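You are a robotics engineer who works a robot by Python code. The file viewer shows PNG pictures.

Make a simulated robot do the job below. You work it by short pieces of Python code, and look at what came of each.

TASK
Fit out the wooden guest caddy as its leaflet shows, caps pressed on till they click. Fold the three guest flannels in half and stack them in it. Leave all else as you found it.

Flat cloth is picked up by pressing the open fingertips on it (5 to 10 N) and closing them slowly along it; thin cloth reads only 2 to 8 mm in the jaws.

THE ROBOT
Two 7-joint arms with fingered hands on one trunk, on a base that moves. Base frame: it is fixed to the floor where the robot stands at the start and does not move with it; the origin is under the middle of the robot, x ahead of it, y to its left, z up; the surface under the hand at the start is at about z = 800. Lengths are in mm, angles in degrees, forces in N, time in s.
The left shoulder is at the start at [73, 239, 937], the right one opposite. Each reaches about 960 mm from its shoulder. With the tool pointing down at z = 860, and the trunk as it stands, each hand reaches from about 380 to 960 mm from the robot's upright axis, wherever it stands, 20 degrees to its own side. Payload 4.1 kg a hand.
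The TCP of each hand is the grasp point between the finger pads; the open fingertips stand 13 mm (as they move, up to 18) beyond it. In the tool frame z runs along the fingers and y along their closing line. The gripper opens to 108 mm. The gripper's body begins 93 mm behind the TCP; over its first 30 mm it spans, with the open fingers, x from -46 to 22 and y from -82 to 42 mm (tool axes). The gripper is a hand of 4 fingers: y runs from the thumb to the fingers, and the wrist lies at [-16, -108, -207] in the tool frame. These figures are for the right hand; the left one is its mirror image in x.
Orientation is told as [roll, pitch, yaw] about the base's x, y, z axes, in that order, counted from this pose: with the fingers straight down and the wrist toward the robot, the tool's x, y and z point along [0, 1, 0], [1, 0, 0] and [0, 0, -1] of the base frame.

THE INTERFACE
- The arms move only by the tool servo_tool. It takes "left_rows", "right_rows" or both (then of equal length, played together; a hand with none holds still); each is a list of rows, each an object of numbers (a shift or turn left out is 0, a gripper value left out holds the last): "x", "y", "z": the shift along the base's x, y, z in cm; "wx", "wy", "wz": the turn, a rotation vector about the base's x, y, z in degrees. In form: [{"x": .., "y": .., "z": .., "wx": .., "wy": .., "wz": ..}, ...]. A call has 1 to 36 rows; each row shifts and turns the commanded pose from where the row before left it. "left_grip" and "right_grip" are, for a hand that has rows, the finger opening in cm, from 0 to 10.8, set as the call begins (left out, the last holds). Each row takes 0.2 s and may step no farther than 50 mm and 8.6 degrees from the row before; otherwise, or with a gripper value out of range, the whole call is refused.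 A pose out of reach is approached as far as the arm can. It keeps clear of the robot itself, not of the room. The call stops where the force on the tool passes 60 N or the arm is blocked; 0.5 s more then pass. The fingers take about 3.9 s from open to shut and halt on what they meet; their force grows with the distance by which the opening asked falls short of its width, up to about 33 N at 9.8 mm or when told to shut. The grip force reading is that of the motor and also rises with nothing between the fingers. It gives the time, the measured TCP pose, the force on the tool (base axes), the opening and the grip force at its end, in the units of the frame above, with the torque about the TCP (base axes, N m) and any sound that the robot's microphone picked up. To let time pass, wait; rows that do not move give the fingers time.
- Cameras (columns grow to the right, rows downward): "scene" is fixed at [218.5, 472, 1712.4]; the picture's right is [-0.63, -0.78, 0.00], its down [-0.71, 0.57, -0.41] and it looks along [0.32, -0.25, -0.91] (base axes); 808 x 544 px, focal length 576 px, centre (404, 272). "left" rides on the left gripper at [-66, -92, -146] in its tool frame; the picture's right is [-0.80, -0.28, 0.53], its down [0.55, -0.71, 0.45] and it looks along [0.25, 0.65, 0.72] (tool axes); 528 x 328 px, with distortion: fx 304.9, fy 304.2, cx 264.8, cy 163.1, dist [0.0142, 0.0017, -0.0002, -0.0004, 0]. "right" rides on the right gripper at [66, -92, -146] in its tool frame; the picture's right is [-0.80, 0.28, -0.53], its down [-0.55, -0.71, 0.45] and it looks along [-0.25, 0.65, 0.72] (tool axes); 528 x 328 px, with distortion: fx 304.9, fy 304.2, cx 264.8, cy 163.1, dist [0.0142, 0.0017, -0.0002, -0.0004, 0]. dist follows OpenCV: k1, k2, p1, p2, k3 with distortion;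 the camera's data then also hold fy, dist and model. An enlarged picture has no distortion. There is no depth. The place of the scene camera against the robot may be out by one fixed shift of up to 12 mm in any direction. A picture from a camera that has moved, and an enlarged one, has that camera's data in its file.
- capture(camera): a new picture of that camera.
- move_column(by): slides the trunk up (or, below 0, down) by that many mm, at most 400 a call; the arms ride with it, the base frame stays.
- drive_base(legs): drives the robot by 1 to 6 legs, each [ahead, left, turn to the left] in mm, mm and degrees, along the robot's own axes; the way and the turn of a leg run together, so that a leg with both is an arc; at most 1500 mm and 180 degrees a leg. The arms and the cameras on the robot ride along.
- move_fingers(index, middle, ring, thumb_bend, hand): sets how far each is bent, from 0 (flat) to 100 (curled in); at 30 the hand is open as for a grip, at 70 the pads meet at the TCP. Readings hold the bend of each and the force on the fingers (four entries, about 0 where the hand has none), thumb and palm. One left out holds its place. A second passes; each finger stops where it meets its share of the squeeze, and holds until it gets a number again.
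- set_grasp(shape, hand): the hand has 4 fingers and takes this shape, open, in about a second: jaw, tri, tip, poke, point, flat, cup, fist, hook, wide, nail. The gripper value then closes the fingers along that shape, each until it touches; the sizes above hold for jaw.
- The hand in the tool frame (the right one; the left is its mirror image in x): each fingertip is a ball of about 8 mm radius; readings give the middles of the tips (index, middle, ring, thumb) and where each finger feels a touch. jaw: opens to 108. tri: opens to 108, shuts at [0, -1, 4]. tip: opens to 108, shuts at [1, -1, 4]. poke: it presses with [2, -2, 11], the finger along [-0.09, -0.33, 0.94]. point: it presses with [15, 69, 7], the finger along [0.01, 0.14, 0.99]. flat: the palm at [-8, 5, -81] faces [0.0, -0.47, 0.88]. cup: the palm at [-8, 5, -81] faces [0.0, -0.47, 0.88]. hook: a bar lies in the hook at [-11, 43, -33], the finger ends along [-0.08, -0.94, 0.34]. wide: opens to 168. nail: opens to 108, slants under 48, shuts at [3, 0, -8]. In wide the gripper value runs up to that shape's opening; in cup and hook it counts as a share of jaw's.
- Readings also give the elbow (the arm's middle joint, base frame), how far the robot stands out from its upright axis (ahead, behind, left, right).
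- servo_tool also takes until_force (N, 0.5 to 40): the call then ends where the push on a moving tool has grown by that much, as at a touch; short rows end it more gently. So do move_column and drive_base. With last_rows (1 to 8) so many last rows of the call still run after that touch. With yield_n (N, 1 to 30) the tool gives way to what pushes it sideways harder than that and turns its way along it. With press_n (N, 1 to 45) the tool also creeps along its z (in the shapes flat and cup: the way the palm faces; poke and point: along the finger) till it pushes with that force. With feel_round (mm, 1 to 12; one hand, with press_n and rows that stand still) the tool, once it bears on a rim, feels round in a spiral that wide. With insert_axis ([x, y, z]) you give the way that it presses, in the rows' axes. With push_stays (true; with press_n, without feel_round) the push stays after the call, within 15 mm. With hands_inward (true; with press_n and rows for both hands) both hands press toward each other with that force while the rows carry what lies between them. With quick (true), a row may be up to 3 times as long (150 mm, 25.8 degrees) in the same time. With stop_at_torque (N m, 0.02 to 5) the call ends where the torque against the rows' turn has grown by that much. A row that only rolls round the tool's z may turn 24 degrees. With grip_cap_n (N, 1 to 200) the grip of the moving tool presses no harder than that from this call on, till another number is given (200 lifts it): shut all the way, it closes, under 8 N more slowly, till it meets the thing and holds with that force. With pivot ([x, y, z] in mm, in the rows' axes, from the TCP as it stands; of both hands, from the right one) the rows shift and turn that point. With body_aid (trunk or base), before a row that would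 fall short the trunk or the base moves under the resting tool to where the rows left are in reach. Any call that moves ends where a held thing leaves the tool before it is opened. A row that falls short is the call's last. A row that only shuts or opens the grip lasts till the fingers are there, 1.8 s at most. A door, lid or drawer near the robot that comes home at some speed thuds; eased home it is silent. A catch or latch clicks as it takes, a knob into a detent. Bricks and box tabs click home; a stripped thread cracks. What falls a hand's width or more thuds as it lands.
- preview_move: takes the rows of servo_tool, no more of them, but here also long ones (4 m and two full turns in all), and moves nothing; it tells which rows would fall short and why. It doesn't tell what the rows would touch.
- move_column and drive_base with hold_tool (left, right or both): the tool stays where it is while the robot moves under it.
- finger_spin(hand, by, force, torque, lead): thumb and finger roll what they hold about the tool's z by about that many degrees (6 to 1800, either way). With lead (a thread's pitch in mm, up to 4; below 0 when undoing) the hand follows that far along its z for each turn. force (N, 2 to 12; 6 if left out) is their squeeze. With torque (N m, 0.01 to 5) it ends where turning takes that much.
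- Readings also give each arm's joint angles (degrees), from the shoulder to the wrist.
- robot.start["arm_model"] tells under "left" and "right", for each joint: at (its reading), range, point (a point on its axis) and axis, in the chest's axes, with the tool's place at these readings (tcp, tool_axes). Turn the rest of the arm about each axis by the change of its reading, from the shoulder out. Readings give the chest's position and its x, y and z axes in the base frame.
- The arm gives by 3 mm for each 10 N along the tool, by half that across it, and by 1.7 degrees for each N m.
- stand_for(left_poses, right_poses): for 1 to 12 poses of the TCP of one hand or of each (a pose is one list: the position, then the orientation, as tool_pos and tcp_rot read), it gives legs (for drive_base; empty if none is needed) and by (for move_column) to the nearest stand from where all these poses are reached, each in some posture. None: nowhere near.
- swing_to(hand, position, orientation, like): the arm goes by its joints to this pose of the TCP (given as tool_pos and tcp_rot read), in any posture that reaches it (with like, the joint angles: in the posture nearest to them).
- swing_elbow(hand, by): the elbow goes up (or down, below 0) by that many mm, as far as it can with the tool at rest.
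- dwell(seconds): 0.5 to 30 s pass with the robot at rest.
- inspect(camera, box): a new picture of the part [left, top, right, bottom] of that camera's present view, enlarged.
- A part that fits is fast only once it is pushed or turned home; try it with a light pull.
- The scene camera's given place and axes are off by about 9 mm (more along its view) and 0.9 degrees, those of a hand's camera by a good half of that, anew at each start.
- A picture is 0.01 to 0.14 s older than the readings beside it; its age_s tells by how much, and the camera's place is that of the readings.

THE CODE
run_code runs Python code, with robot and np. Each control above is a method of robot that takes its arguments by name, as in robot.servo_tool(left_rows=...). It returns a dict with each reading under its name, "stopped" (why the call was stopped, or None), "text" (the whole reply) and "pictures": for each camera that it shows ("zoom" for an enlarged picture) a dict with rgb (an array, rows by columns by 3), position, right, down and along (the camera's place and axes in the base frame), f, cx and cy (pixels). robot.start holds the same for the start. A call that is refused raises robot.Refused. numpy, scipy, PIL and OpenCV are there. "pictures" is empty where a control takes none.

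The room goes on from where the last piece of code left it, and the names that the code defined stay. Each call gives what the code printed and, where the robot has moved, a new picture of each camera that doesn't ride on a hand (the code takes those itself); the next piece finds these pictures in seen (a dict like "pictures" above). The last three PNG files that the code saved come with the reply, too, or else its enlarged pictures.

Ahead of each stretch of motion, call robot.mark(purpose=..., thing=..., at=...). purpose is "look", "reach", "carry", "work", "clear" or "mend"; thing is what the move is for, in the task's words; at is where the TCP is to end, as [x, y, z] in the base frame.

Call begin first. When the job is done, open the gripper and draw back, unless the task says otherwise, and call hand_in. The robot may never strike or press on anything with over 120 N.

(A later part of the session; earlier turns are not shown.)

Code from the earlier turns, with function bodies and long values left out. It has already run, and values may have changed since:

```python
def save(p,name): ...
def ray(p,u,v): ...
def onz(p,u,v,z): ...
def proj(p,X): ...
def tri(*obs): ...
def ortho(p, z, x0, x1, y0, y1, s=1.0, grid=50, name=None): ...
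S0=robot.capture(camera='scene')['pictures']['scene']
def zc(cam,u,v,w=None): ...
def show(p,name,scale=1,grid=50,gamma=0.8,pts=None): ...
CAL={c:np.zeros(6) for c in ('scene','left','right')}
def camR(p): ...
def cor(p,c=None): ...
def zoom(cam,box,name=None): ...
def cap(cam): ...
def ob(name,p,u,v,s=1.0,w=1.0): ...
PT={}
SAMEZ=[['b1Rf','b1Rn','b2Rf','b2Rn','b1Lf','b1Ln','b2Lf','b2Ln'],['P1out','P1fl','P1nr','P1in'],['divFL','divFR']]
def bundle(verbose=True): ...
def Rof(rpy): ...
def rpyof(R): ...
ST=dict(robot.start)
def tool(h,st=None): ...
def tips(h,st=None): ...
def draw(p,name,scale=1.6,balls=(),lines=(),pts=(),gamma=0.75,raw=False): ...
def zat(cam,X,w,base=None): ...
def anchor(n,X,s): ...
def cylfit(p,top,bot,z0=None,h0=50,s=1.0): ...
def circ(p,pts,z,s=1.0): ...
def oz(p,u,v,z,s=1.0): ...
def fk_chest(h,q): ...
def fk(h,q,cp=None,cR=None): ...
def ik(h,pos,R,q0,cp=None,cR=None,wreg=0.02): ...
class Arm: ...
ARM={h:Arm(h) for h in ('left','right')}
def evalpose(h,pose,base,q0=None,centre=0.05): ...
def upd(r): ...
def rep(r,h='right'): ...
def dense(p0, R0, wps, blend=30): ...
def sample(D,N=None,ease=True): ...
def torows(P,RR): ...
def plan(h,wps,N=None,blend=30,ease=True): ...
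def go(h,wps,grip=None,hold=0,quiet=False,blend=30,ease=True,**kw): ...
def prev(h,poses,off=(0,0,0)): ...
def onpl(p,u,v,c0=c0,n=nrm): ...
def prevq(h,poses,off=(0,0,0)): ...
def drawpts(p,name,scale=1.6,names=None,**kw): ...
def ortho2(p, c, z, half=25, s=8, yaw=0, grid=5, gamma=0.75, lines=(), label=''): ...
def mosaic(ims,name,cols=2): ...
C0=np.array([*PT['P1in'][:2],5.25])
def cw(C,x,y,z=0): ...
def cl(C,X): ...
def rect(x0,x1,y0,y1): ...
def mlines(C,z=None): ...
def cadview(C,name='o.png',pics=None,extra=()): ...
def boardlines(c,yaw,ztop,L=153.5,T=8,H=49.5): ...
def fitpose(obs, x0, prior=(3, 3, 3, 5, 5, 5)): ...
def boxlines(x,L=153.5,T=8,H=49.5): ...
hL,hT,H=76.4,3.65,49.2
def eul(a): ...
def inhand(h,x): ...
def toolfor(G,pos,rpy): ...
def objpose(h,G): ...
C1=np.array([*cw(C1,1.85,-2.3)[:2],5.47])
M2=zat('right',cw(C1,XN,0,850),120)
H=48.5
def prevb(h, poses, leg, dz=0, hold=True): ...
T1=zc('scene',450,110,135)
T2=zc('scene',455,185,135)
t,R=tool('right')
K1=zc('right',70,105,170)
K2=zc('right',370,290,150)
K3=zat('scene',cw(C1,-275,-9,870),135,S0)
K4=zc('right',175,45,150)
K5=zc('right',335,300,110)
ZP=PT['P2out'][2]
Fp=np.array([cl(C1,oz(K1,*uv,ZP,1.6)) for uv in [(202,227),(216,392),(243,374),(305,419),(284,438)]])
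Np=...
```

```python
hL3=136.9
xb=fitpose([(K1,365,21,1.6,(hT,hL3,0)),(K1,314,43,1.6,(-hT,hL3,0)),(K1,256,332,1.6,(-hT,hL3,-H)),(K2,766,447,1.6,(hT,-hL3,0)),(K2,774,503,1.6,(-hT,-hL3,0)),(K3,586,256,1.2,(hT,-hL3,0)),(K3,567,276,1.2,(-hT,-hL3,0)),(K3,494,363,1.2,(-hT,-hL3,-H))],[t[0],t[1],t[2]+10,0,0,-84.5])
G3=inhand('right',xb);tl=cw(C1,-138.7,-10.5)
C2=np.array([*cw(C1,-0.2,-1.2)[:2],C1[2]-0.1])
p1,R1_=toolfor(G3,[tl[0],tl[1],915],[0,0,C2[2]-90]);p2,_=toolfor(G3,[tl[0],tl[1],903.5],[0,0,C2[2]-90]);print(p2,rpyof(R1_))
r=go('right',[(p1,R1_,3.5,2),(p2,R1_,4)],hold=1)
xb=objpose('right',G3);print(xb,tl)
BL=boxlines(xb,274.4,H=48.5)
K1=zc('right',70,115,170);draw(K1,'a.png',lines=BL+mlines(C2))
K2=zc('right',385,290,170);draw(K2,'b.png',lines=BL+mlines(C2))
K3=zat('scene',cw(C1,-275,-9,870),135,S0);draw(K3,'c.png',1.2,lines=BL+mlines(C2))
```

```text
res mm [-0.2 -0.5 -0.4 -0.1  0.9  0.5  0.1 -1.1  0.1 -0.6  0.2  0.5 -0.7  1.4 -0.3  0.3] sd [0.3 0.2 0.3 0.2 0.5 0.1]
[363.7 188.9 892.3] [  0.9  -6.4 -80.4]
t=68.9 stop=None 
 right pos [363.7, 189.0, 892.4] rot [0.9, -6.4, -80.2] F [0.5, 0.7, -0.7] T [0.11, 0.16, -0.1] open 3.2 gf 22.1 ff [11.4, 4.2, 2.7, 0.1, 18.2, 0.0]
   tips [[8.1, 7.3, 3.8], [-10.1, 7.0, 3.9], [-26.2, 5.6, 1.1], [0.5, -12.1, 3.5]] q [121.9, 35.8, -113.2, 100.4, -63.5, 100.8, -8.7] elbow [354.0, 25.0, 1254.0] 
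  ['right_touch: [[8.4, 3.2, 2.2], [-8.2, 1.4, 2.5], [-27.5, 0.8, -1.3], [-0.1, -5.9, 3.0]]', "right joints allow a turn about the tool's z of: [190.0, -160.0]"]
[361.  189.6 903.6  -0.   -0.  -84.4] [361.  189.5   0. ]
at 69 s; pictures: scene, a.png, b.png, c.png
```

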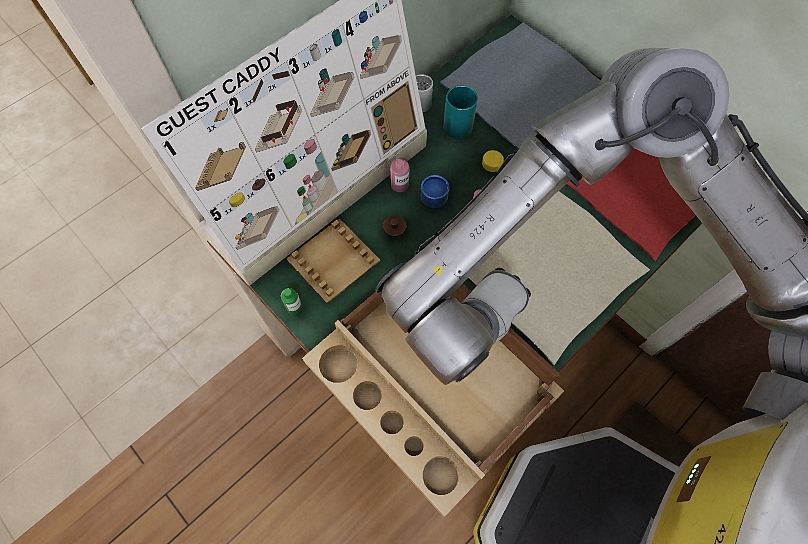

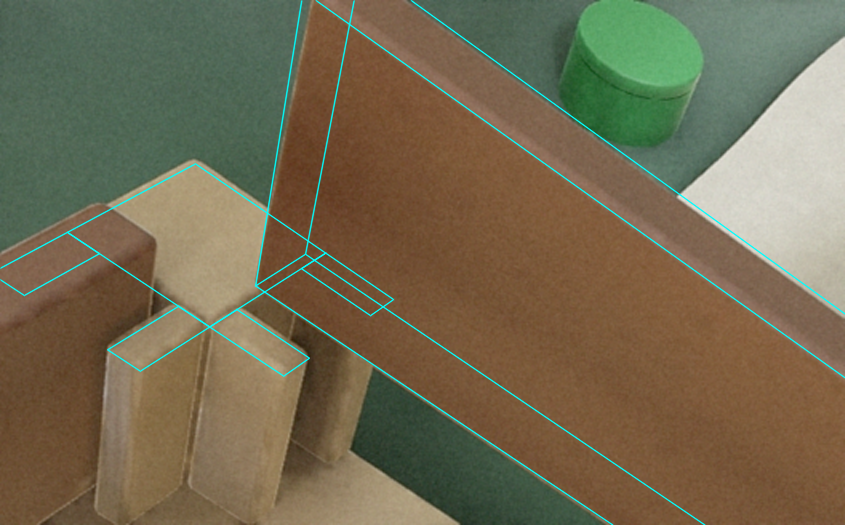

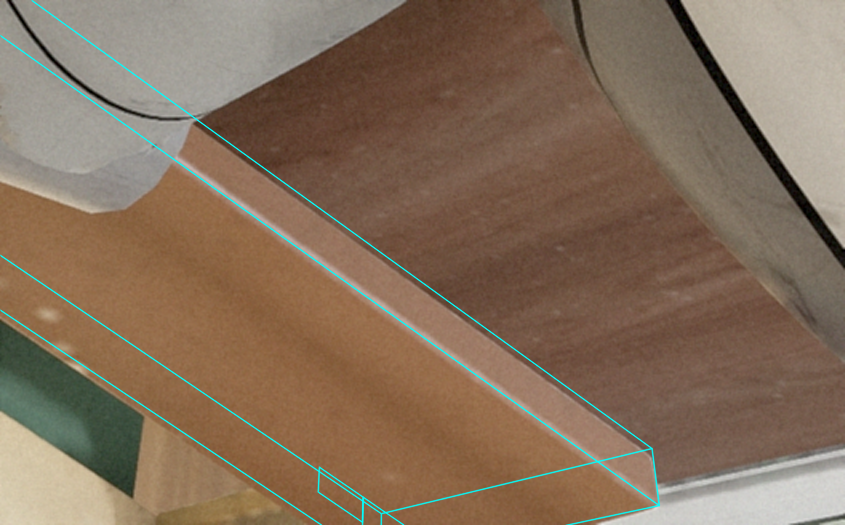

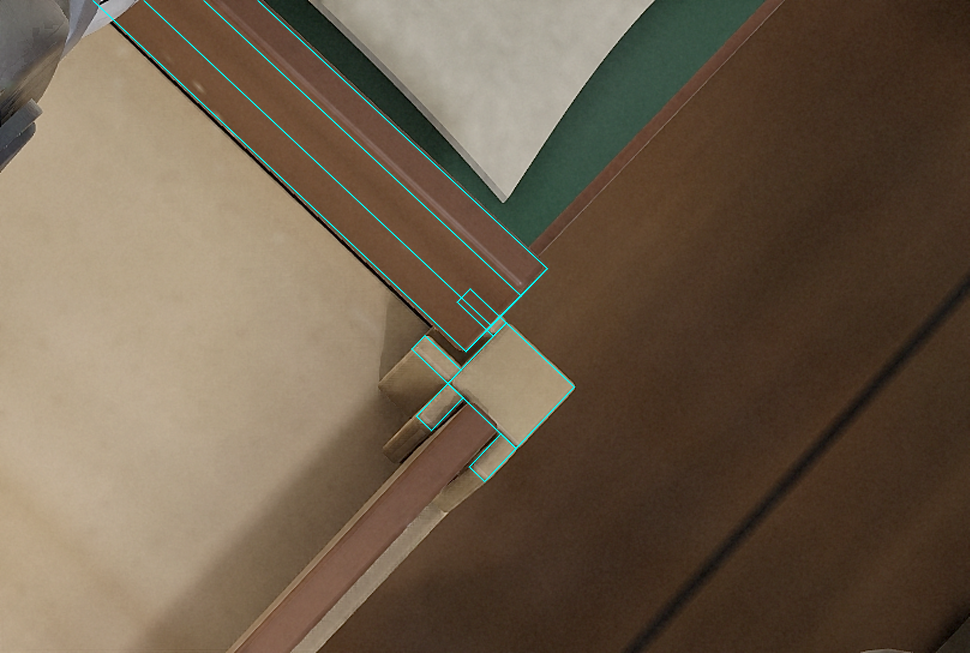

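```python
t,R=tool('right')
r=go('right',[(t+[0,0,-9],R1_,3,0),(t+[0,0,-44.5],R1_,5)],until_force=6)
xb=objpose('right',G3);print(xb)
R2=cap('right');draw(R2,'r.png',lines=boxlines(xb,274.4)+mlines(C2))
ZT=800.
print('teal',cylfit(T1,[(457,238),(683,238),(570,149),(570,328)],[(542,530),(480,513),(605,513)],h0=85,s=1.2))
print('white',cylfit(T1,[(365,135),(285,71),(285,196),(341,90),(341,178)],[(300,341),(335,326)],h0=60,s=1.2))
print('blue',cylfit(T2,[(239,342),(444,342),(341,254),(341,430)],[(336,495)],h0=35,s=1.2))
print('yellow',cylfit(T2,[(685,140),(837,142),(760,74),(760,203)],[(756,233)],h0=15,s=1.2))
print('pink',cylfit(T2,[(19,195),(153,193),(85,137),(85,251)],[(86,380)],h0=60,s=1.2))
print('pcap',cylfit(T2,[(621,399),(714,399),(667,359),(667,439)],[(660,473)],h0=18,s=1.2))
```

```text
t=71.8 stop=None 
 right pos [364.1, 189.0, 847.8] rot [1.4, -6.8, -80.8] F [0.4, 0.0, 2.1] T [0.08, 0.27, -0.02] open 2.9 gf 21.9 ff [11.9, 4.0, 3.1, 0.0, 19.5, 0.0]
   tips [[8.1, 7.3, 3.8], [-9.1, 7.2, 3.5], [-26.8, 7.9, 0.8], [1.1, -11.0, 1.8]] q [118.5, 32.7, -115.4, 100.3, -65.4, 96.9, -5.7] elbow [364.0, 42.0, 1230.0] 
  ['right_touch: [[9.2, 2.9, 3.3], [-9.0, 1.8, 2.6], [-26.9, 1.0, -0.4], [-0.2, -5.2, 3.1]]', "right joints allow a turn about the tool's z of: [190.0, -150.0]"]
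[361.3 189.7 859.    0.5  -0.4 -84.9]
teal (array([706.4, -54.9,  29. , 882.9]), np.float64(0.5))
white (array([794.5, -32.9,  21.4, 859.3]), np.float64(0.2))
blue (array([611.5,  82.4,  25.6, 831.6]), np.float64(0.1))
yellow (array([600.4, -50. ,  19.9, 813.9]), np.float64(0.2))
pink (array([670.2, 116.9,  16.5, 859. ]), np.float64(0.1))
pcap (array([554.8,  22.2,  11.7, 816.6]), np.float64(0.0))
at 72 s; pictures: scene, r.png
```

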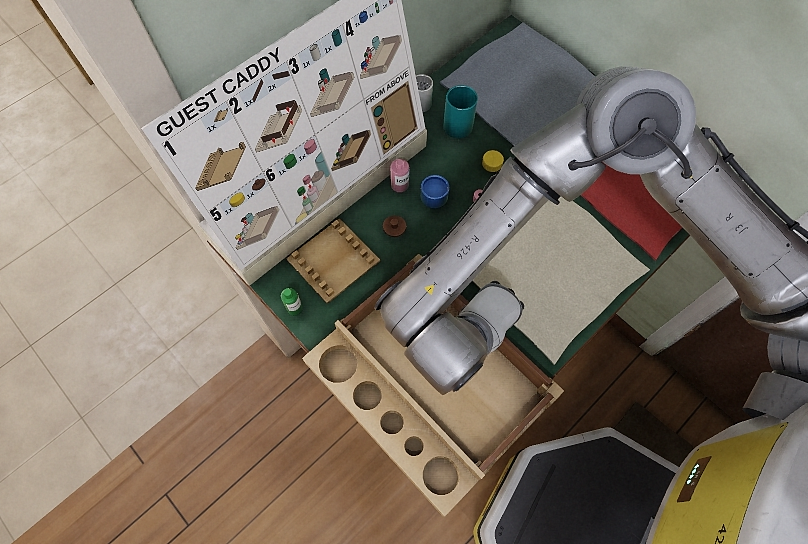

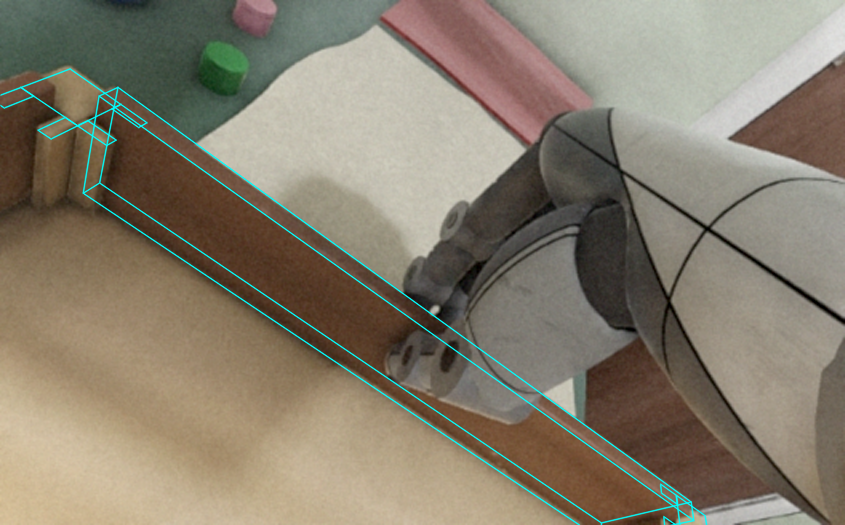

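```python
t,R=tool('right')
robot.mark(purpose='clear',thing='long side board',at=[t[0],t[1],900])
r=upd(robot.set_grasp(shape='tri',hand='right'));rep(r);print(r['right_bend'])
H1s=zc('scene',350,385,135);show(H1s,'a.png',1.2)
H2s=zc('scene',420,455,135);show(H2s,'b.png',1.2)
for yw in (0,-20):
    q,e,m,j,P=evalpose('right',[706,-55,868,0,0,yw],(-121,136,20,1016),ST['right_joint angles'],centre=0.03);print(q,e,m,j,P[3])
```

```text
t=72.7 stop=None 
 right pos [364.3, 189.7, 847.4] rot [1.3, -6.8, -80.7] F [1.7, -1.0, -2.0] T [0.09, 0.1, -0.17] open 104.6 gf 0.1 ff [0.1, 0.0, 0.0, 0.0, 0.0, 0.0]
   tips [[10.0, 61.2, 3.9], [-10.1, 55.6, 6.2], [-28.1, -8.3, -56.8], [-7.2, -58.0, 2.8]] q [118.5, 32.7, -115.4, 100.3, -65.4, 96.9, -5.8] elbow [364.0, 42.0, 1230.0] 
  []
[30.0, 34.0, 93.0, 31.0]
[  89.7   79.4  -92.3   77.2  -97.3   53.9 -137.1] 0.0016473940859124895 34.86774990685467 7 [ 342.5 -275.8 1130.3]
[  92.9   75.4  -94.1   77.2 -105.8   65.9 -113. ] 0.0007433735256416485 49.090339336687435 6 [ 356.7 -251.4 1138.3]
at 73 s; pictures: scene, a.png, b.png
```

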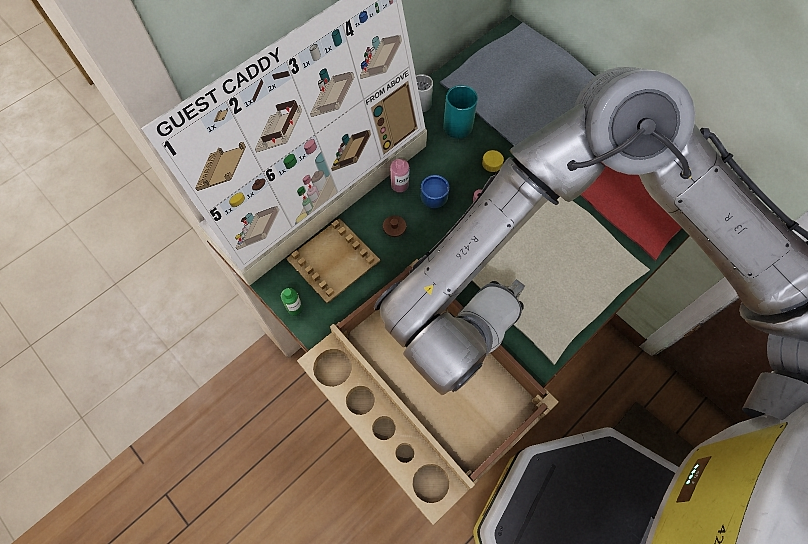

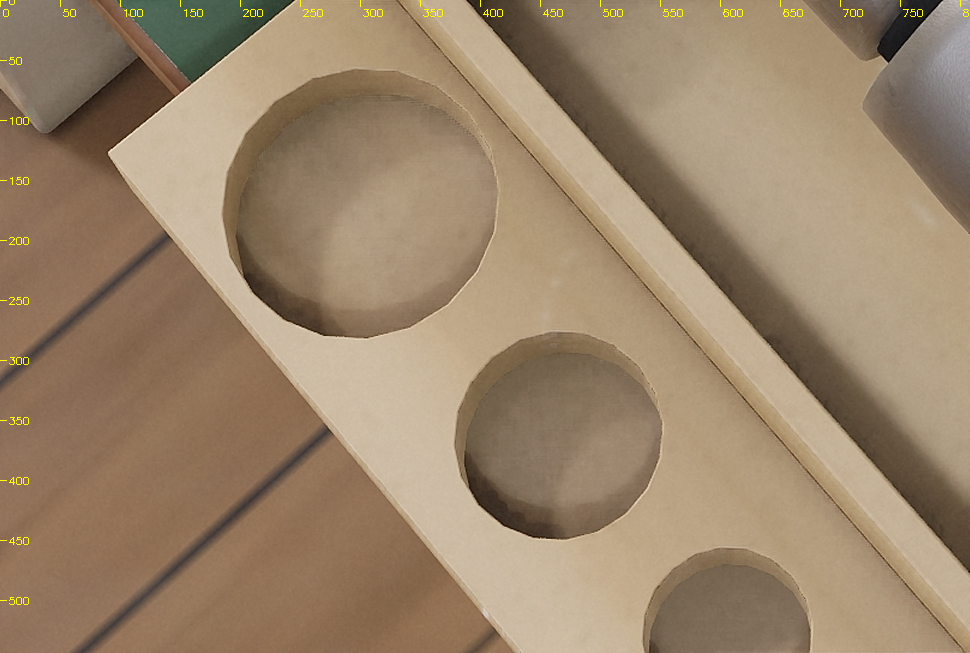

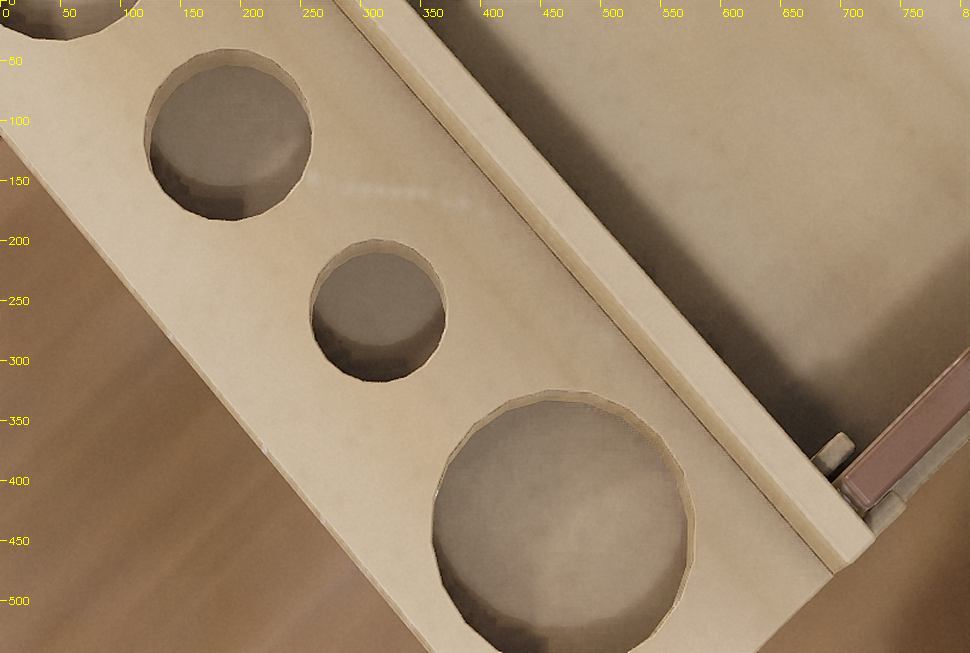

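```python
ZR=np.mean([PT[n][2] for n in('divFb','divNb','rackNL')]);ZD=PT['divNR'][2];print(ZR,ZD)
hs=[circ(H1s,[(222,212),(499,192),(362,68),(361,339),(253,118),(462,296)],ZR,1.2)[0],
circ(H1s,[(455,440),(662,428),(560,331),(557,539)],ZR,1.2)[0],
circ(H2s,[(143,137),(313,132),(229,48),(227,221)],ZR,1.2)[0],
circ(H2s,[(309,312),(448,310),(378,239),(378,382)],ZR,1.2)[0],
circ(H2s,[(431,527),(696,524),(560,389),(469,432),(656,428)],ZR,1.2)[0]]
hs=np.array(hs);print(hs)
d=hs[0]-hs[4];yw=np.degrees(np.arctan2(d[1],d[0]));print(yw)
dn=oz(H2s,877,538,ZD,1.2);loc=cl(C2,PT['divNR']);print(dn,loc)
C3=np.array([0,0,yw]);C3[:2]=dn[:2]-cw(C3,*loc)[:2];print(C3,C2,C0)
HL=np.array([[*cl(C3,h),h[2]] for h in hs]);print(HL)
print('rack FL',cl(C3,oz(H1s,108,153,ZR,1.2)),cl(C2,PT['rackNL']))
tNL,tNR,tFL=oz(S0,437,493,800),oz(S0,741,180,800),oz(S0,252,285,800);print(tNL,tNR,tFL)
Tb=np.array([tNL[0],tNL[1],np.degrees(np.arctan2(*(tFL-tNL)[1::-1]))]);print(Tb)
for x,y in [(18.7,-18.7),(-296.3,-18.7),(18.7,235),(-296.3,235)]: print('corner in table frame',cl(Tb,cw(C3,x,y)),'orig',cl(Tb,cw(C0,x,y)))
print('holes in table frame',[cl(Tb,h).round() for h in hs])
gp=cw(C3,-185,161)
print(prevq('right',[[364,190,895,0,0,-81],[gp[0],gp[1],895,0,0,yw-86],[gp[0],gp[1],849,0,0,yw-86],[gp[0]+32,gp[1]-26,857,0,0,yw-86]]))
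cadview(C3)
```

```text
831.1508885181889 859.471197127944
[[454.2 418.4  30.7]
 [386.4 414.1  22.2]
 [330.9 410.8  17.8]
 [283.3 407.8  14.3]
 [226.7 404.3  26.9]]
3.5465426420770263
[186.8 359.4 859.5] [-297.   156.4]
[492.9 221.6   3.5] [497.9 211.9   5.4] [533.2 198.4   5.2]
[[ -26.4  198.8   30.7]
 [ -94.4  198.7   22.2]
 [-149.9  198.8   17.8]
 [-197.6  198.8   14.3]
 [-254.4  198.8   26.9]]
rack FL [ 19.1 233.6] [-296.4  233.6]
[211.7 403.7 800. ] [ 285.2 -391.2  800. ] [667.6 442.5 800. ]
[211.7 403.7   4.9]
corner in table frame [ 283.  -224.4] orig [ 321.8 -250.4]
corner in table frame [ -31.9 -217.1] orig [   6.8 -252.5]
corner in table frame [288.8  29.3] orig [320.1   3.3]
corner in table frame [-26.1  36.5] orig [5.1 1.1]
holes in table frame [array([243.,  -6.]), array([175.,  -4.]), array([119.,  -3.]), array([72., -2.]), array([15., -1.])]
every row is in reach
at 73 s; pictures: scene, o.png
```

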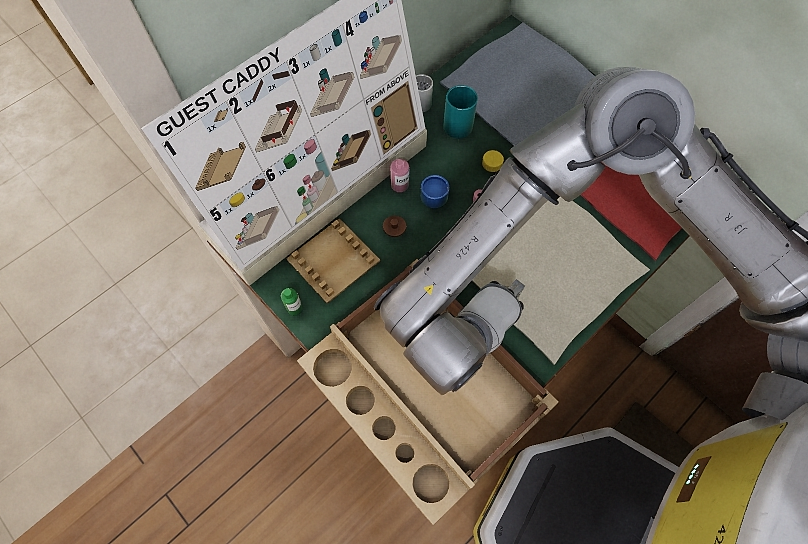

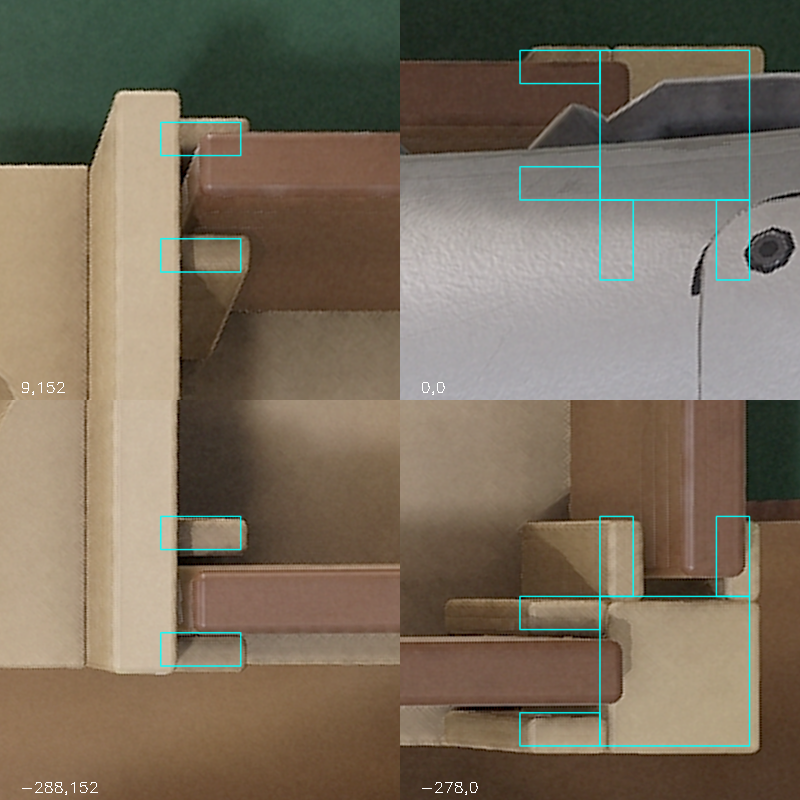

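```python
C3=np.array([*cw(C3,0,-1.1)[:2],C3[2]-0.05]);HL[:,1]+=1.1
gp=cw(C3,-185,161)
robot.mark(purpose='mend',thing='guest caddy, set back from the table edge',at=[gp[0],gp[1],847])
t,R=tool('right')
r=go('right',[([t[0],t[1],890],None,14,15)],quiet=True,ease=False) if False else None
rows=plan('right',[([t[0],t[1],890],None,14,14),([gp[0],gp[1]-5,892],[0,0,C3[2]-90],16,12),([gp[0],gp[1],878],None,8)])
print(len(rows))
r=upd(robot.servo_tool(right_rows=rows[:3],right_grip=10.4))
r=upd(robot.servo_tool(right_rows=rows[3:],right_grip=2.6));rep(r)
R2=cap('right');draw(R2,'r.png',lines=[[cw(C3,x,y,ZD) for x,y in rect(-296,19,157,165)]],balls=[(X,8) for X in tips('right')])
```

```text
18
t=77.6 stop=None 
 right pos [298.7, 369.4, 877.1] rot [-0.2, 0.2, -86.5] F [-1.4, -1.1, 0.3] T [0.31, -0.23, 0.0] open 25.9 gf 0.1 ff [0.0, 0.1, 0.0, 0.0, 0.1, 0.0]
   tips [[9.4, 21.1, 4.6], [-9.0, 20.3, 3.9], [-27.0, -8.4, -60.0], [-1.4, -20.4, 3.0]] q [120.7, 13.2, -107.4, 74.6, -51.3, 101.9, -3.7] elbow [313.0, 164.0, 1208.0] 
  ["right joints allow a turn about the tool's z of: [240.0, -180.0]"]
at 78 s; pictures: scene, r.png
```

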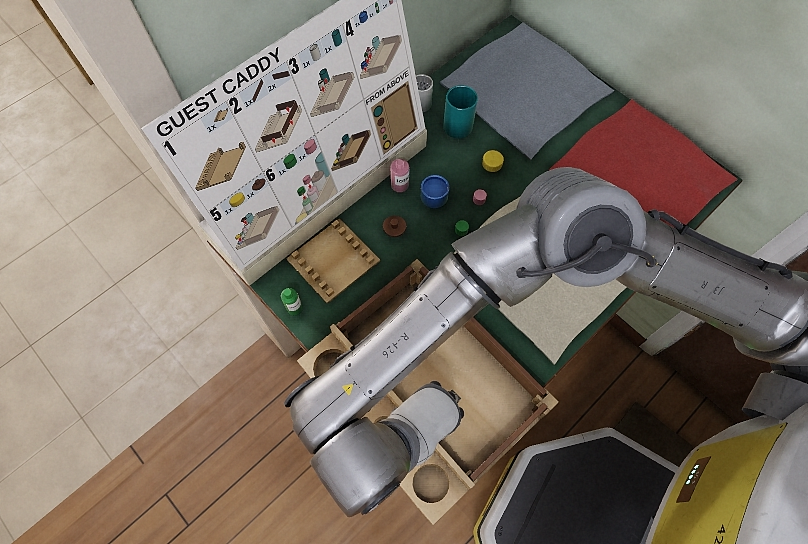

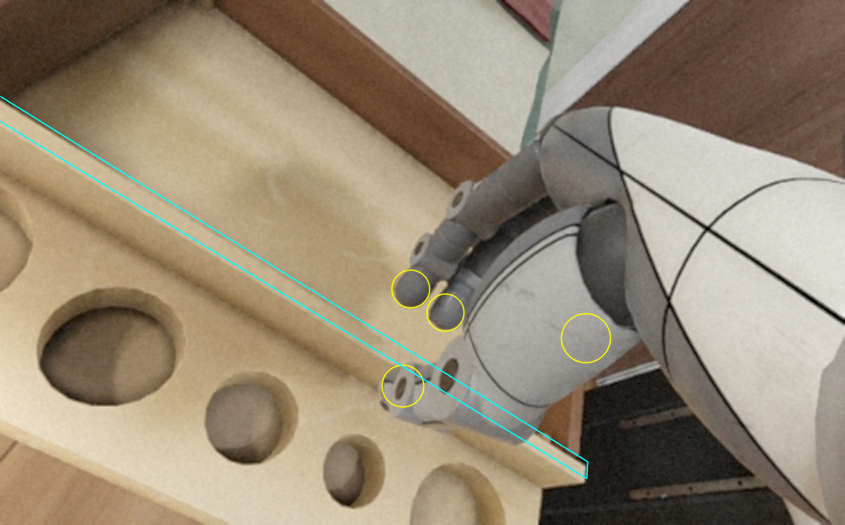

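```python
r=go('right',[([gp[0],gp[1],846],None,8)],until_force=8,quiet=True)
r=upd(robot.servo_tool(right_rows=[dict(x=0)]*3,right_grip=0,grip_cap_n=30));rep(r)
t,R=tool('right')
r=go('right',[(t+[0,0,8],None,2.5)],until_force=22,hold=2)
S3=cap('scene');ortho(cor(S3),835,150,650,100,480,1.6,name='o.png')
R2=cap('right');draw(R2,'r.png',lines=[[cw(C3,x,y,ZD) for x,y in rect(-296,19,157,165)]])
```

```text
t=81.8 stop=None 
 right pos [298.0, 369.2, 846.3] rot [-0.1, 0.2, -86.7] F [-2.8, -2.8, -0.7] T [0.17, -0.19, 0.06] open 0.0 gf 29.8 ff [19.1, 12.4, 0.0, 0.0, 29.7, 0.0]
   tips [[11.3, 5.7, 5.1], [-8.0, 7.7, 4.2], [-27.7, -6.2, -70.3], [0.9, -11.0, 2.8]] q [118.3, 11.7, -108.4, 74.8, -52.6, 99.6, -2.5] elbow [318.0, 170.0, 1190.0] 
  ['left_mean force: [1.15, -0.64, 2.01]', 'right_mean force: [-1.9, -0.98, -0.08]', 'right_touch: [[10.9, 0.9, 4.9], [-8.5, 1.8, 3.7], -, [1.2, -6.1, 3.3]]', "right joints allow a turn about the tool's z of: [240.0, -170.0]"]
t=83.8 stop=None 
 right pos [298.8, 369.5, 850.8] rot [-0.1, 0.2, -86.7] F [0.0, -1.2, -13.2] T [-0.15, -0.24, -0.16] open 0.0 gf 29.3 ff [17.9, 11.8, 0.0, 0.0, 28.0, 0.0]
   tips [[9.8, 6.6, 5.1], [-8.0, 7.7, 4.2], [-26.8, -4.1, -71.6], [0.9, -11.0, 2.8]] q [118.7, 12.0, -108.1, 74.9, -52.5, 99.9, -2.5] elbow [317.0, 169.0, 1193.0] 
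  ['left_mean force: [1.11, -0.44, 2.03]', 'right_mean force: [-0.03, -1.17, -13.19]', 'right_touch: [[10.7, 1.8, 5.4], [-7.8, 2.4, 3.6], -, [0.9, -5.9, 2.9]]', "right joints allow a turn about the tool's z of: [240.0, -180.0]"]
at 84 s; pictures: scene, o.png, r.png
```

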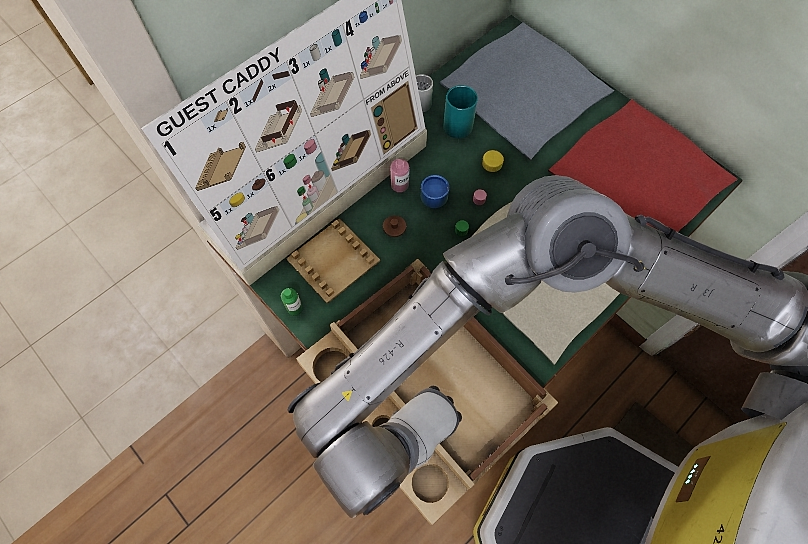

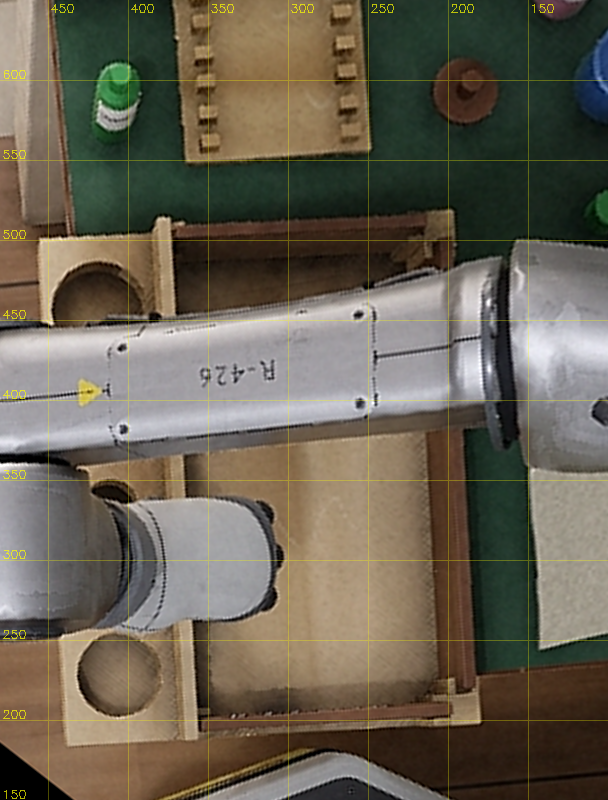

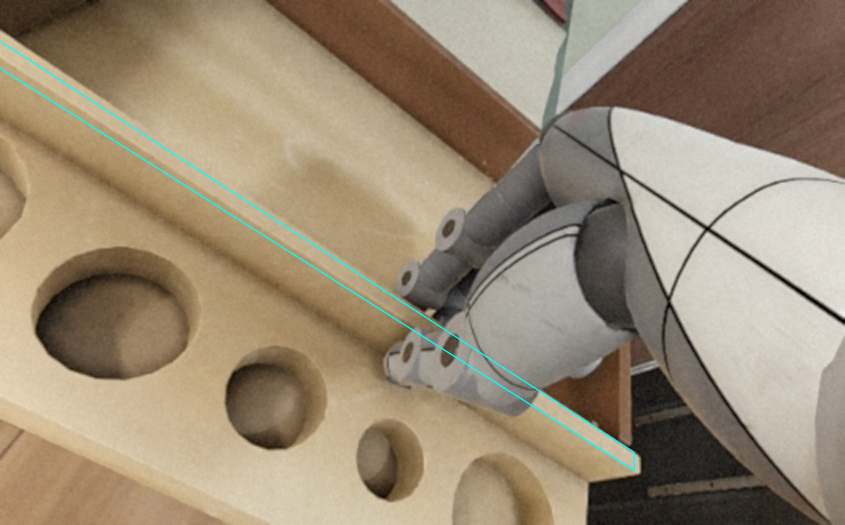

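```python
t,R=tool('right')
r=go('right',[(t+[2,-1.3,2.5],None,2.5,1.5),(t+[35,-25,2.5],[0,0,-85.5],4)],until_force=20,hold=1)
S3=cap('scene');ortho(cor(S3),835,150,650,100,480,1.6,name='o.png')
```

```text
t=87.8 stop=None 
 right pos [333.4, 343.8, 856.8] rot [-0.1, -0.3, -85.5] F [-2.2, -0.2, -10.7] T [-0.09, -0.33, -0.06] open 0.0 gf 29.8 ff [17.4, 12.4, 0.0, 0.1, 29.2, 0.0]
   tips [[9.8, 6.6, 5.1], [-8.0, 7.7, 4.2], [-26.8, -4.1, -71.6], [0.9, -11.0, 2.8]] q [118.0, 16.4, -109.2, 76.6, -55.5, 100.5, -6.4] elbow [333.0, 143.0, 1199.0] 
  ['right_touch: [[9.4, 1.9, 4.5], [-8.0, 2.2, 4.2], -, [0.9, -6.3, 4.7]]', "right joints allow a turn about the tool's z of: [250.0, -170.0]"]
at 88 s; pictures: scene, o.png
```

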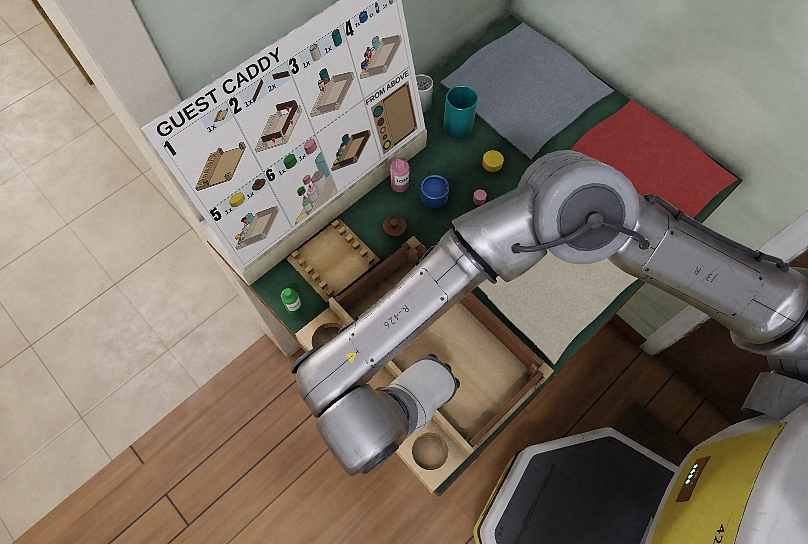

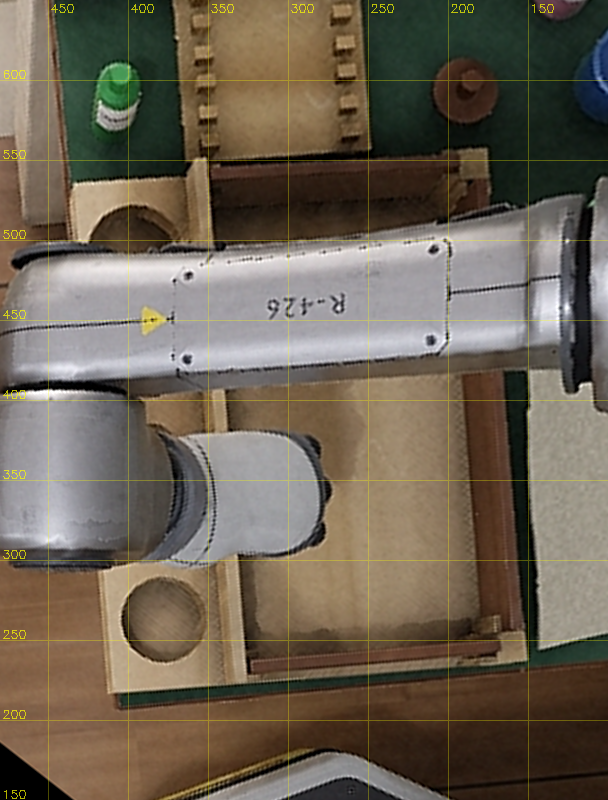

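```python
t,R=tool('right')
r=go('right',[(t+[0,0,-13],None,3)],until_force=13)
t,R=tool('right')
robot.mark(purpose='clear',thing='guest caddy',at=[t[0],t[1],900])
r=upd(robot.servo_tool(right_rows=[dict(x=0)],right_grip=2.4));rep(r)
WALL=(tNR[:2],np.array([-np.sin(np.radians(4.9)),np.cos(np.radians(4.9))]))
def walld(X): return (np.asarray(X)[...,:2]-WALL[0])@WALL[1]
def simpath(h,wps,centre=0.0):
    t,R=tool(h);P,RR=sample(dense(t,R,wps));q=np.array(ST[h+'_joint angles']);cp=np.array(ST['chest position']);cR=np.array(ST['chest axes']).T
    out=[]
    for p,Rm in zip(P,RR.as_matrix()):
        q,e,pts=ARM[h].ik(cR.T@(p-cp),cR.T@Rm,q,it=12,centre=centre);out.append((q,e,pts@cR.T+cp))
    print('end q',q.round(),'err',round(max(o[1] for o in out)),'elbow',out[-1][2][3].round(),'wall min',min(walld(o[2]).min() for o in out).round())
    return out
o=simpath('right',[([t[0],t[1],900],None),([690,-45,935],[0,0,-10]),([706,-55,870],None)])
o=simpath('right',[([t[0],t[1],900],None),([690,-45,935],[0,0,-10]),([706,-55,870],None)],0.005)
```

```text
t=89.5 stop=None 
 right pos [332.3, 344.2, 847.9] rot [-0.1, 0.1, -85.5] F [-2.6, -0.7, 1.1] T [0.09, -0.08, 0.07] open 0.0 gf 30.2 ff [18.1, 13.1, 0.1, 0.0, 30.4, 0.0]
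   tips [[9.2, 6.8, 5.6], [-9.0, 7.4, 4.1], [-26.8, -4.1, -71.6], [0.9, -11.0, 2.8]] q [117.8, 16.0, -110.2, 76.7, -55.2, 99.0, -6.4] elbow [332.0, 145.0, 1196.0] 
  ['right_touch: [[9.8, 1.8, 4.9], [-9.0, 1.6, 3.9], -, [0.7, -6.7, 3.4]]', "right joints allow a turn about the tool's z of: [250.0, -160.0]"]
t=91.8 stop=None 
 right pos [332.0, 344.7, 848.5] rot [-0.1, 0.2, -85.4] F [0.0, 0.1, -0.6] T [0.24, -0.09, 0.08] open 26.2 gf 0.1 ff [0.1, 0.0, 0.1, 0.0, 0.0, 0.0]
   tips [[8.7, 20.4, 4.6], [-9.2, 20.4, 3.8], [-27.6, -7.6, -61.1], [-1.0, -20.2, 3.0]] q [117.9, 16.1, -110.0, 76.9, -55.2, 99.0, -6.4] elbow [332.0, 145.0, 1197.0] 
  ['left_mean force: [1.08, -0.51, 1.76]', 'right_mean force: [0.16, -0.44, -2.14]', "right joints allow a turn about the tool's z of: [250.0, -160.0]"]
end q [ 105.   76. -115.   77.  -94.   51. -123.] err 0 elbow [ 346. -245. 1177.] wall min 137.0
end q [ 103.   76. -111.   77.  -96.   53. -123.] err 0 elbow [ 346. -249. 1169.] wall min 135.0
at 92 s; pictures: scene
```

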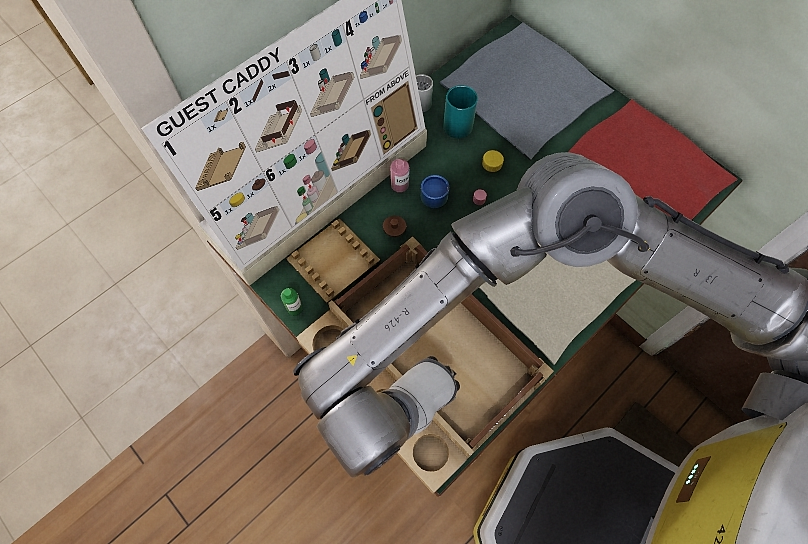

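```python
teal=np.array([706.4,-54.9,882.9]);white=np.array([794.5,-32.9,859.3])
def circle(c,r,z,n=40): return [[c[0]+r*np.cos(a),c[1]+r*np.sin(a),z] for a in np.linspace(0,2*np.pi,n+1)]
def tcpfor(c,z,yaw,off=(0,0)):
    R=Rof([0,0,yaw]);X=np.array([c[0],c[1],z],float)-R@[off[0],off[1],0];return X
def go2(h,wps,g0,n0,g1,**kw):
    rows=plan(h,wps)
    r=upd(robot.servo_tool(**{h+'_rows':rows[:n0],h+'_grip':g0/10}))
    if not r['stopped']: r=upd(robot.servo_tool(**{h+'_rows':rows[n0:],h+'_grip':g1/10},**kw))
    rep(r,h);return r
pg=tcpfor(teal,867,-5,(-2,0))
robot.mark(purpose='reach',thing='teal cup',at=list(pg))
t,R=tool('right')
r=go('right',[([t[0],t[1],905],None,20,20),([pg[0]-10,pg[1]+10,935],[0,0,-5],42,20),([pg[0],pg[1],912],None,10)],grip=74)
R2=cap('right');draw(R2,'r.png',lines=[circle(teal,29,882.9),circle(teal,29,800),circle(white,21,859.3),circle(white,21,800)],balls=[(X,8) for X in tips('right')])
H1s=zc('scene',355,365,135);show(H1s,'a.png',1.2)
H2s=zc('scene',425,430,135);show(H2s,'b.png',1.2)
```

```text
t=96.3 stop=None 
 right pos [707.9, -53.8, 907.4] rot [-0.1, -0.1, -5.0] F [1.0, 1.1, 0.1] T [0.08, 0.17, 0.13] open 74.9 gf 0.0 ff [0.0, 0.0, 0.0, 0.0, 0.1, 0.0]
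   tips [[9.4, 43.6, 4.3], [-8.6, 45.6, 4.1], [-27.4, -7.3, -60.0], [-5.3, -44.1, 3.1]] q [106.9, 78.1, -112.4, 76.5, -90.3, 52.6, -132.4] elbow [335.0, -256.0, 1184.0] 
  ["right joints allow a turn about the tool's z of: [110.0, -20.0]"]
at 96 s; pictures: scene, r.png, a.png, b.png
```

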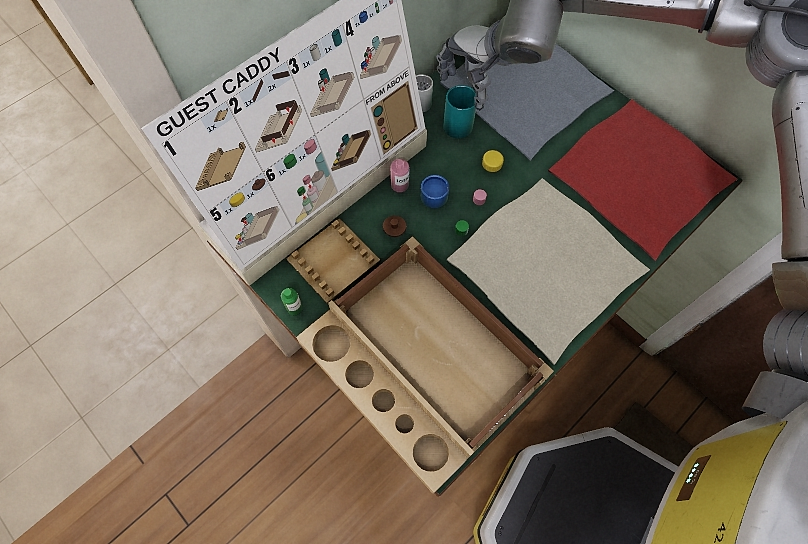

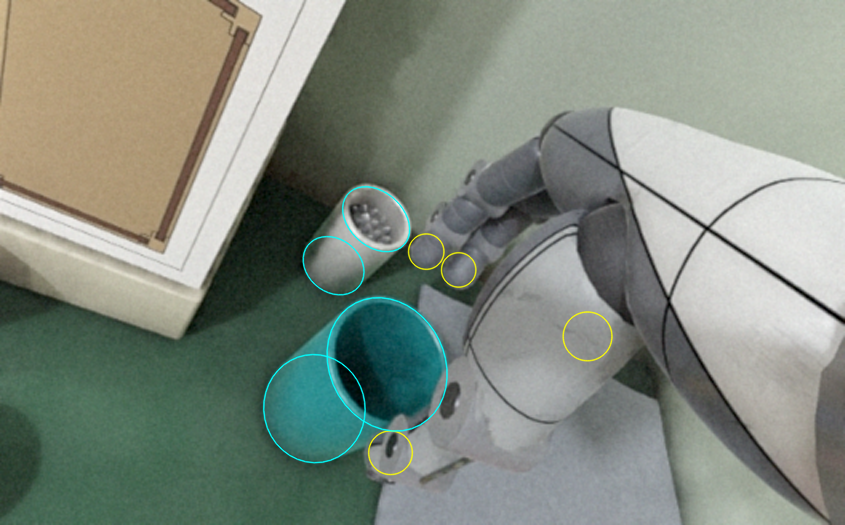

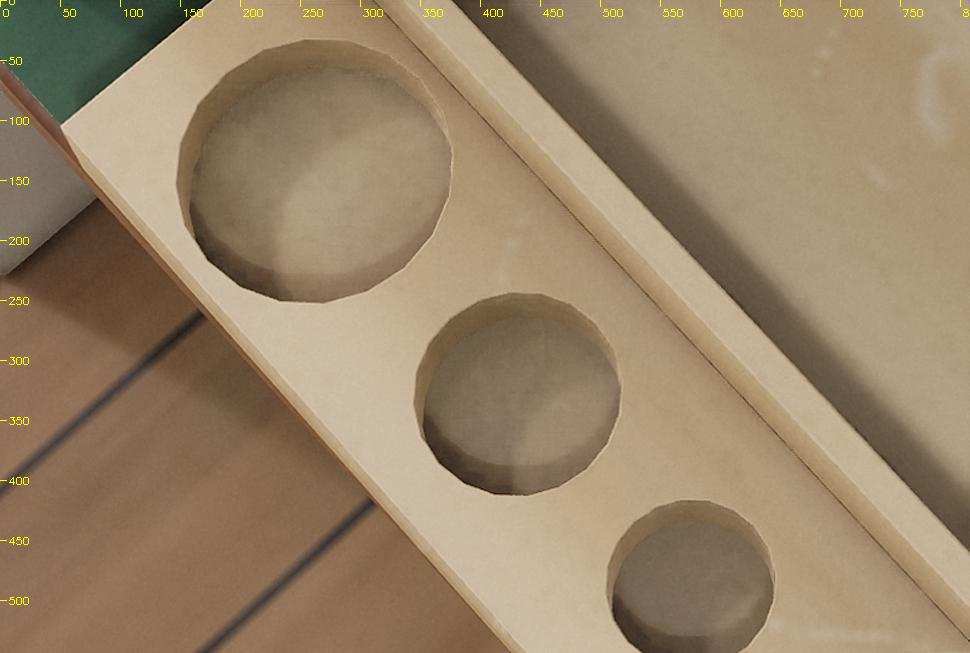

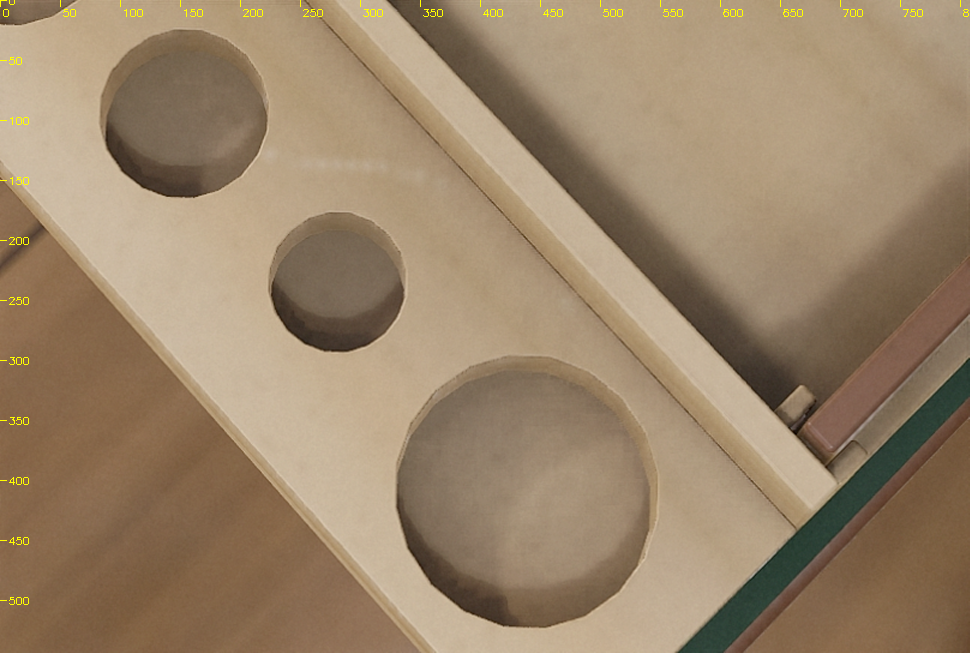

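```python
hs=np.array([circ(H1s,[(176,178),(453,158),(315,38),(313,303),(205,84),(417,257)],ZR,1.2)[0],
circ(H1s,[(413,398),(622,388),(519,292),(516,496)],ZR,1.2)[0],
circ(H2s,[(99,116),(268,110),(185,29),(183,198)],ZR,1.2)[0],
circ(H2s,[(268,284),(407,280),(338,211),(337,352)],ZR,1.2)[0],
circ(H2s,[(395,492),(660,490),(524,354),(530,628)],ZR,1.2)[0]]);print(hs)
d=hs[0]-hs[4];C4=np.array([0,0,np.degrees(np.arctan2(d[1],d[0]))-0.05]);C4[:2]=hs[:,:2].mean(0)-cw(C4,*HL[:,:2].mean(0))[:2];print(C4,[cl(C4,h).round(1) for h in hs])
r=go('right',[(pg,None,9)],until_force=8)
r=upd(robot.servo_tool(right_rows=[dict(x=0)]*3,right_grip=0,grip_cap_n=14));rep(r)
R2=cap('right');draw(R2,'r.png',lines=[circle(teal,29,882.9),circle(teal,29,800)],balls=[(X,8) for X in tips('right')])
```

```text
[[487.9 397.1  30.7]
 [419.6 391.4  22.4]
 [364.2 386.8  17.8]
 [316.7 382.6  14.4]
 [260.1 377.7  26.9]]
[530.5 200.1   4.8] [array([-25.9, 199.9]), array([-94.5, 199.9]), array([-150.,  200.]), array([-197.7,  199.8]), array([-254.5,  199.7])]
t=98.4 stop=None 
 right pos [706.4, -53.2, 867.2] rot [-0.1, -0.1, -5.1] F [-1.5, -0.4, 0.9] T [0.31, -0.24, -0.09] open 74.9 gf 0.1 ff [0.0, 0.0, 0.0, 0.0, 0.0, 0.1]
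   tips [[9.4, 43.6, 4.3], [-8.6, 45.6, 4.1], [-27.4, -7.3, -60.0], [-5.3, -44.1, 3.1]] q [103.5, 77.3, -112.9, 78.0, -93.1, 49.2, -128.6] elbow [342.0, -255.0, 1171.0] 
  ["right joints allow a turn about the tool's z of: [110.0, -20.0]"]
t=100.7 stop=None 
 right pos [706.4, -53.1, 867.1] rot [-0.1, -0.1, -5.1] F [-1.4, -0.4, 0.9] T [0.3, -0.25, -0.08] open 48.3 gf 14.0 ff [6.8, 6.9, 0.1, 0.0, 13.6, 0.1]
   tips [[9.7, 30.5, 5.4], [-8.8, 30.8, 4.2], [-26.9, -5.8, -67.9], [-3.6, -34.9, 2.8]] q [103.5, 77.3, -112.9, 78.0, -93.2, 49.1, -128.5] elbow [342.0, -255.0, 1171.0] 
  ['left_mean force: [0.84, -0.6, 0.76]', 'right_mean force: [-1.46, -0.31, 0.93]', 'right_touch: [[8.5, 26.2, 5.1], [-7.0, 26.2, 4.3], -, [-3.8, -29.0, 3.6]]', "right joints allow a turn about the tool's z of: [110.0, -20.0]"]
at 101 s; pictures: scene, r.png
```

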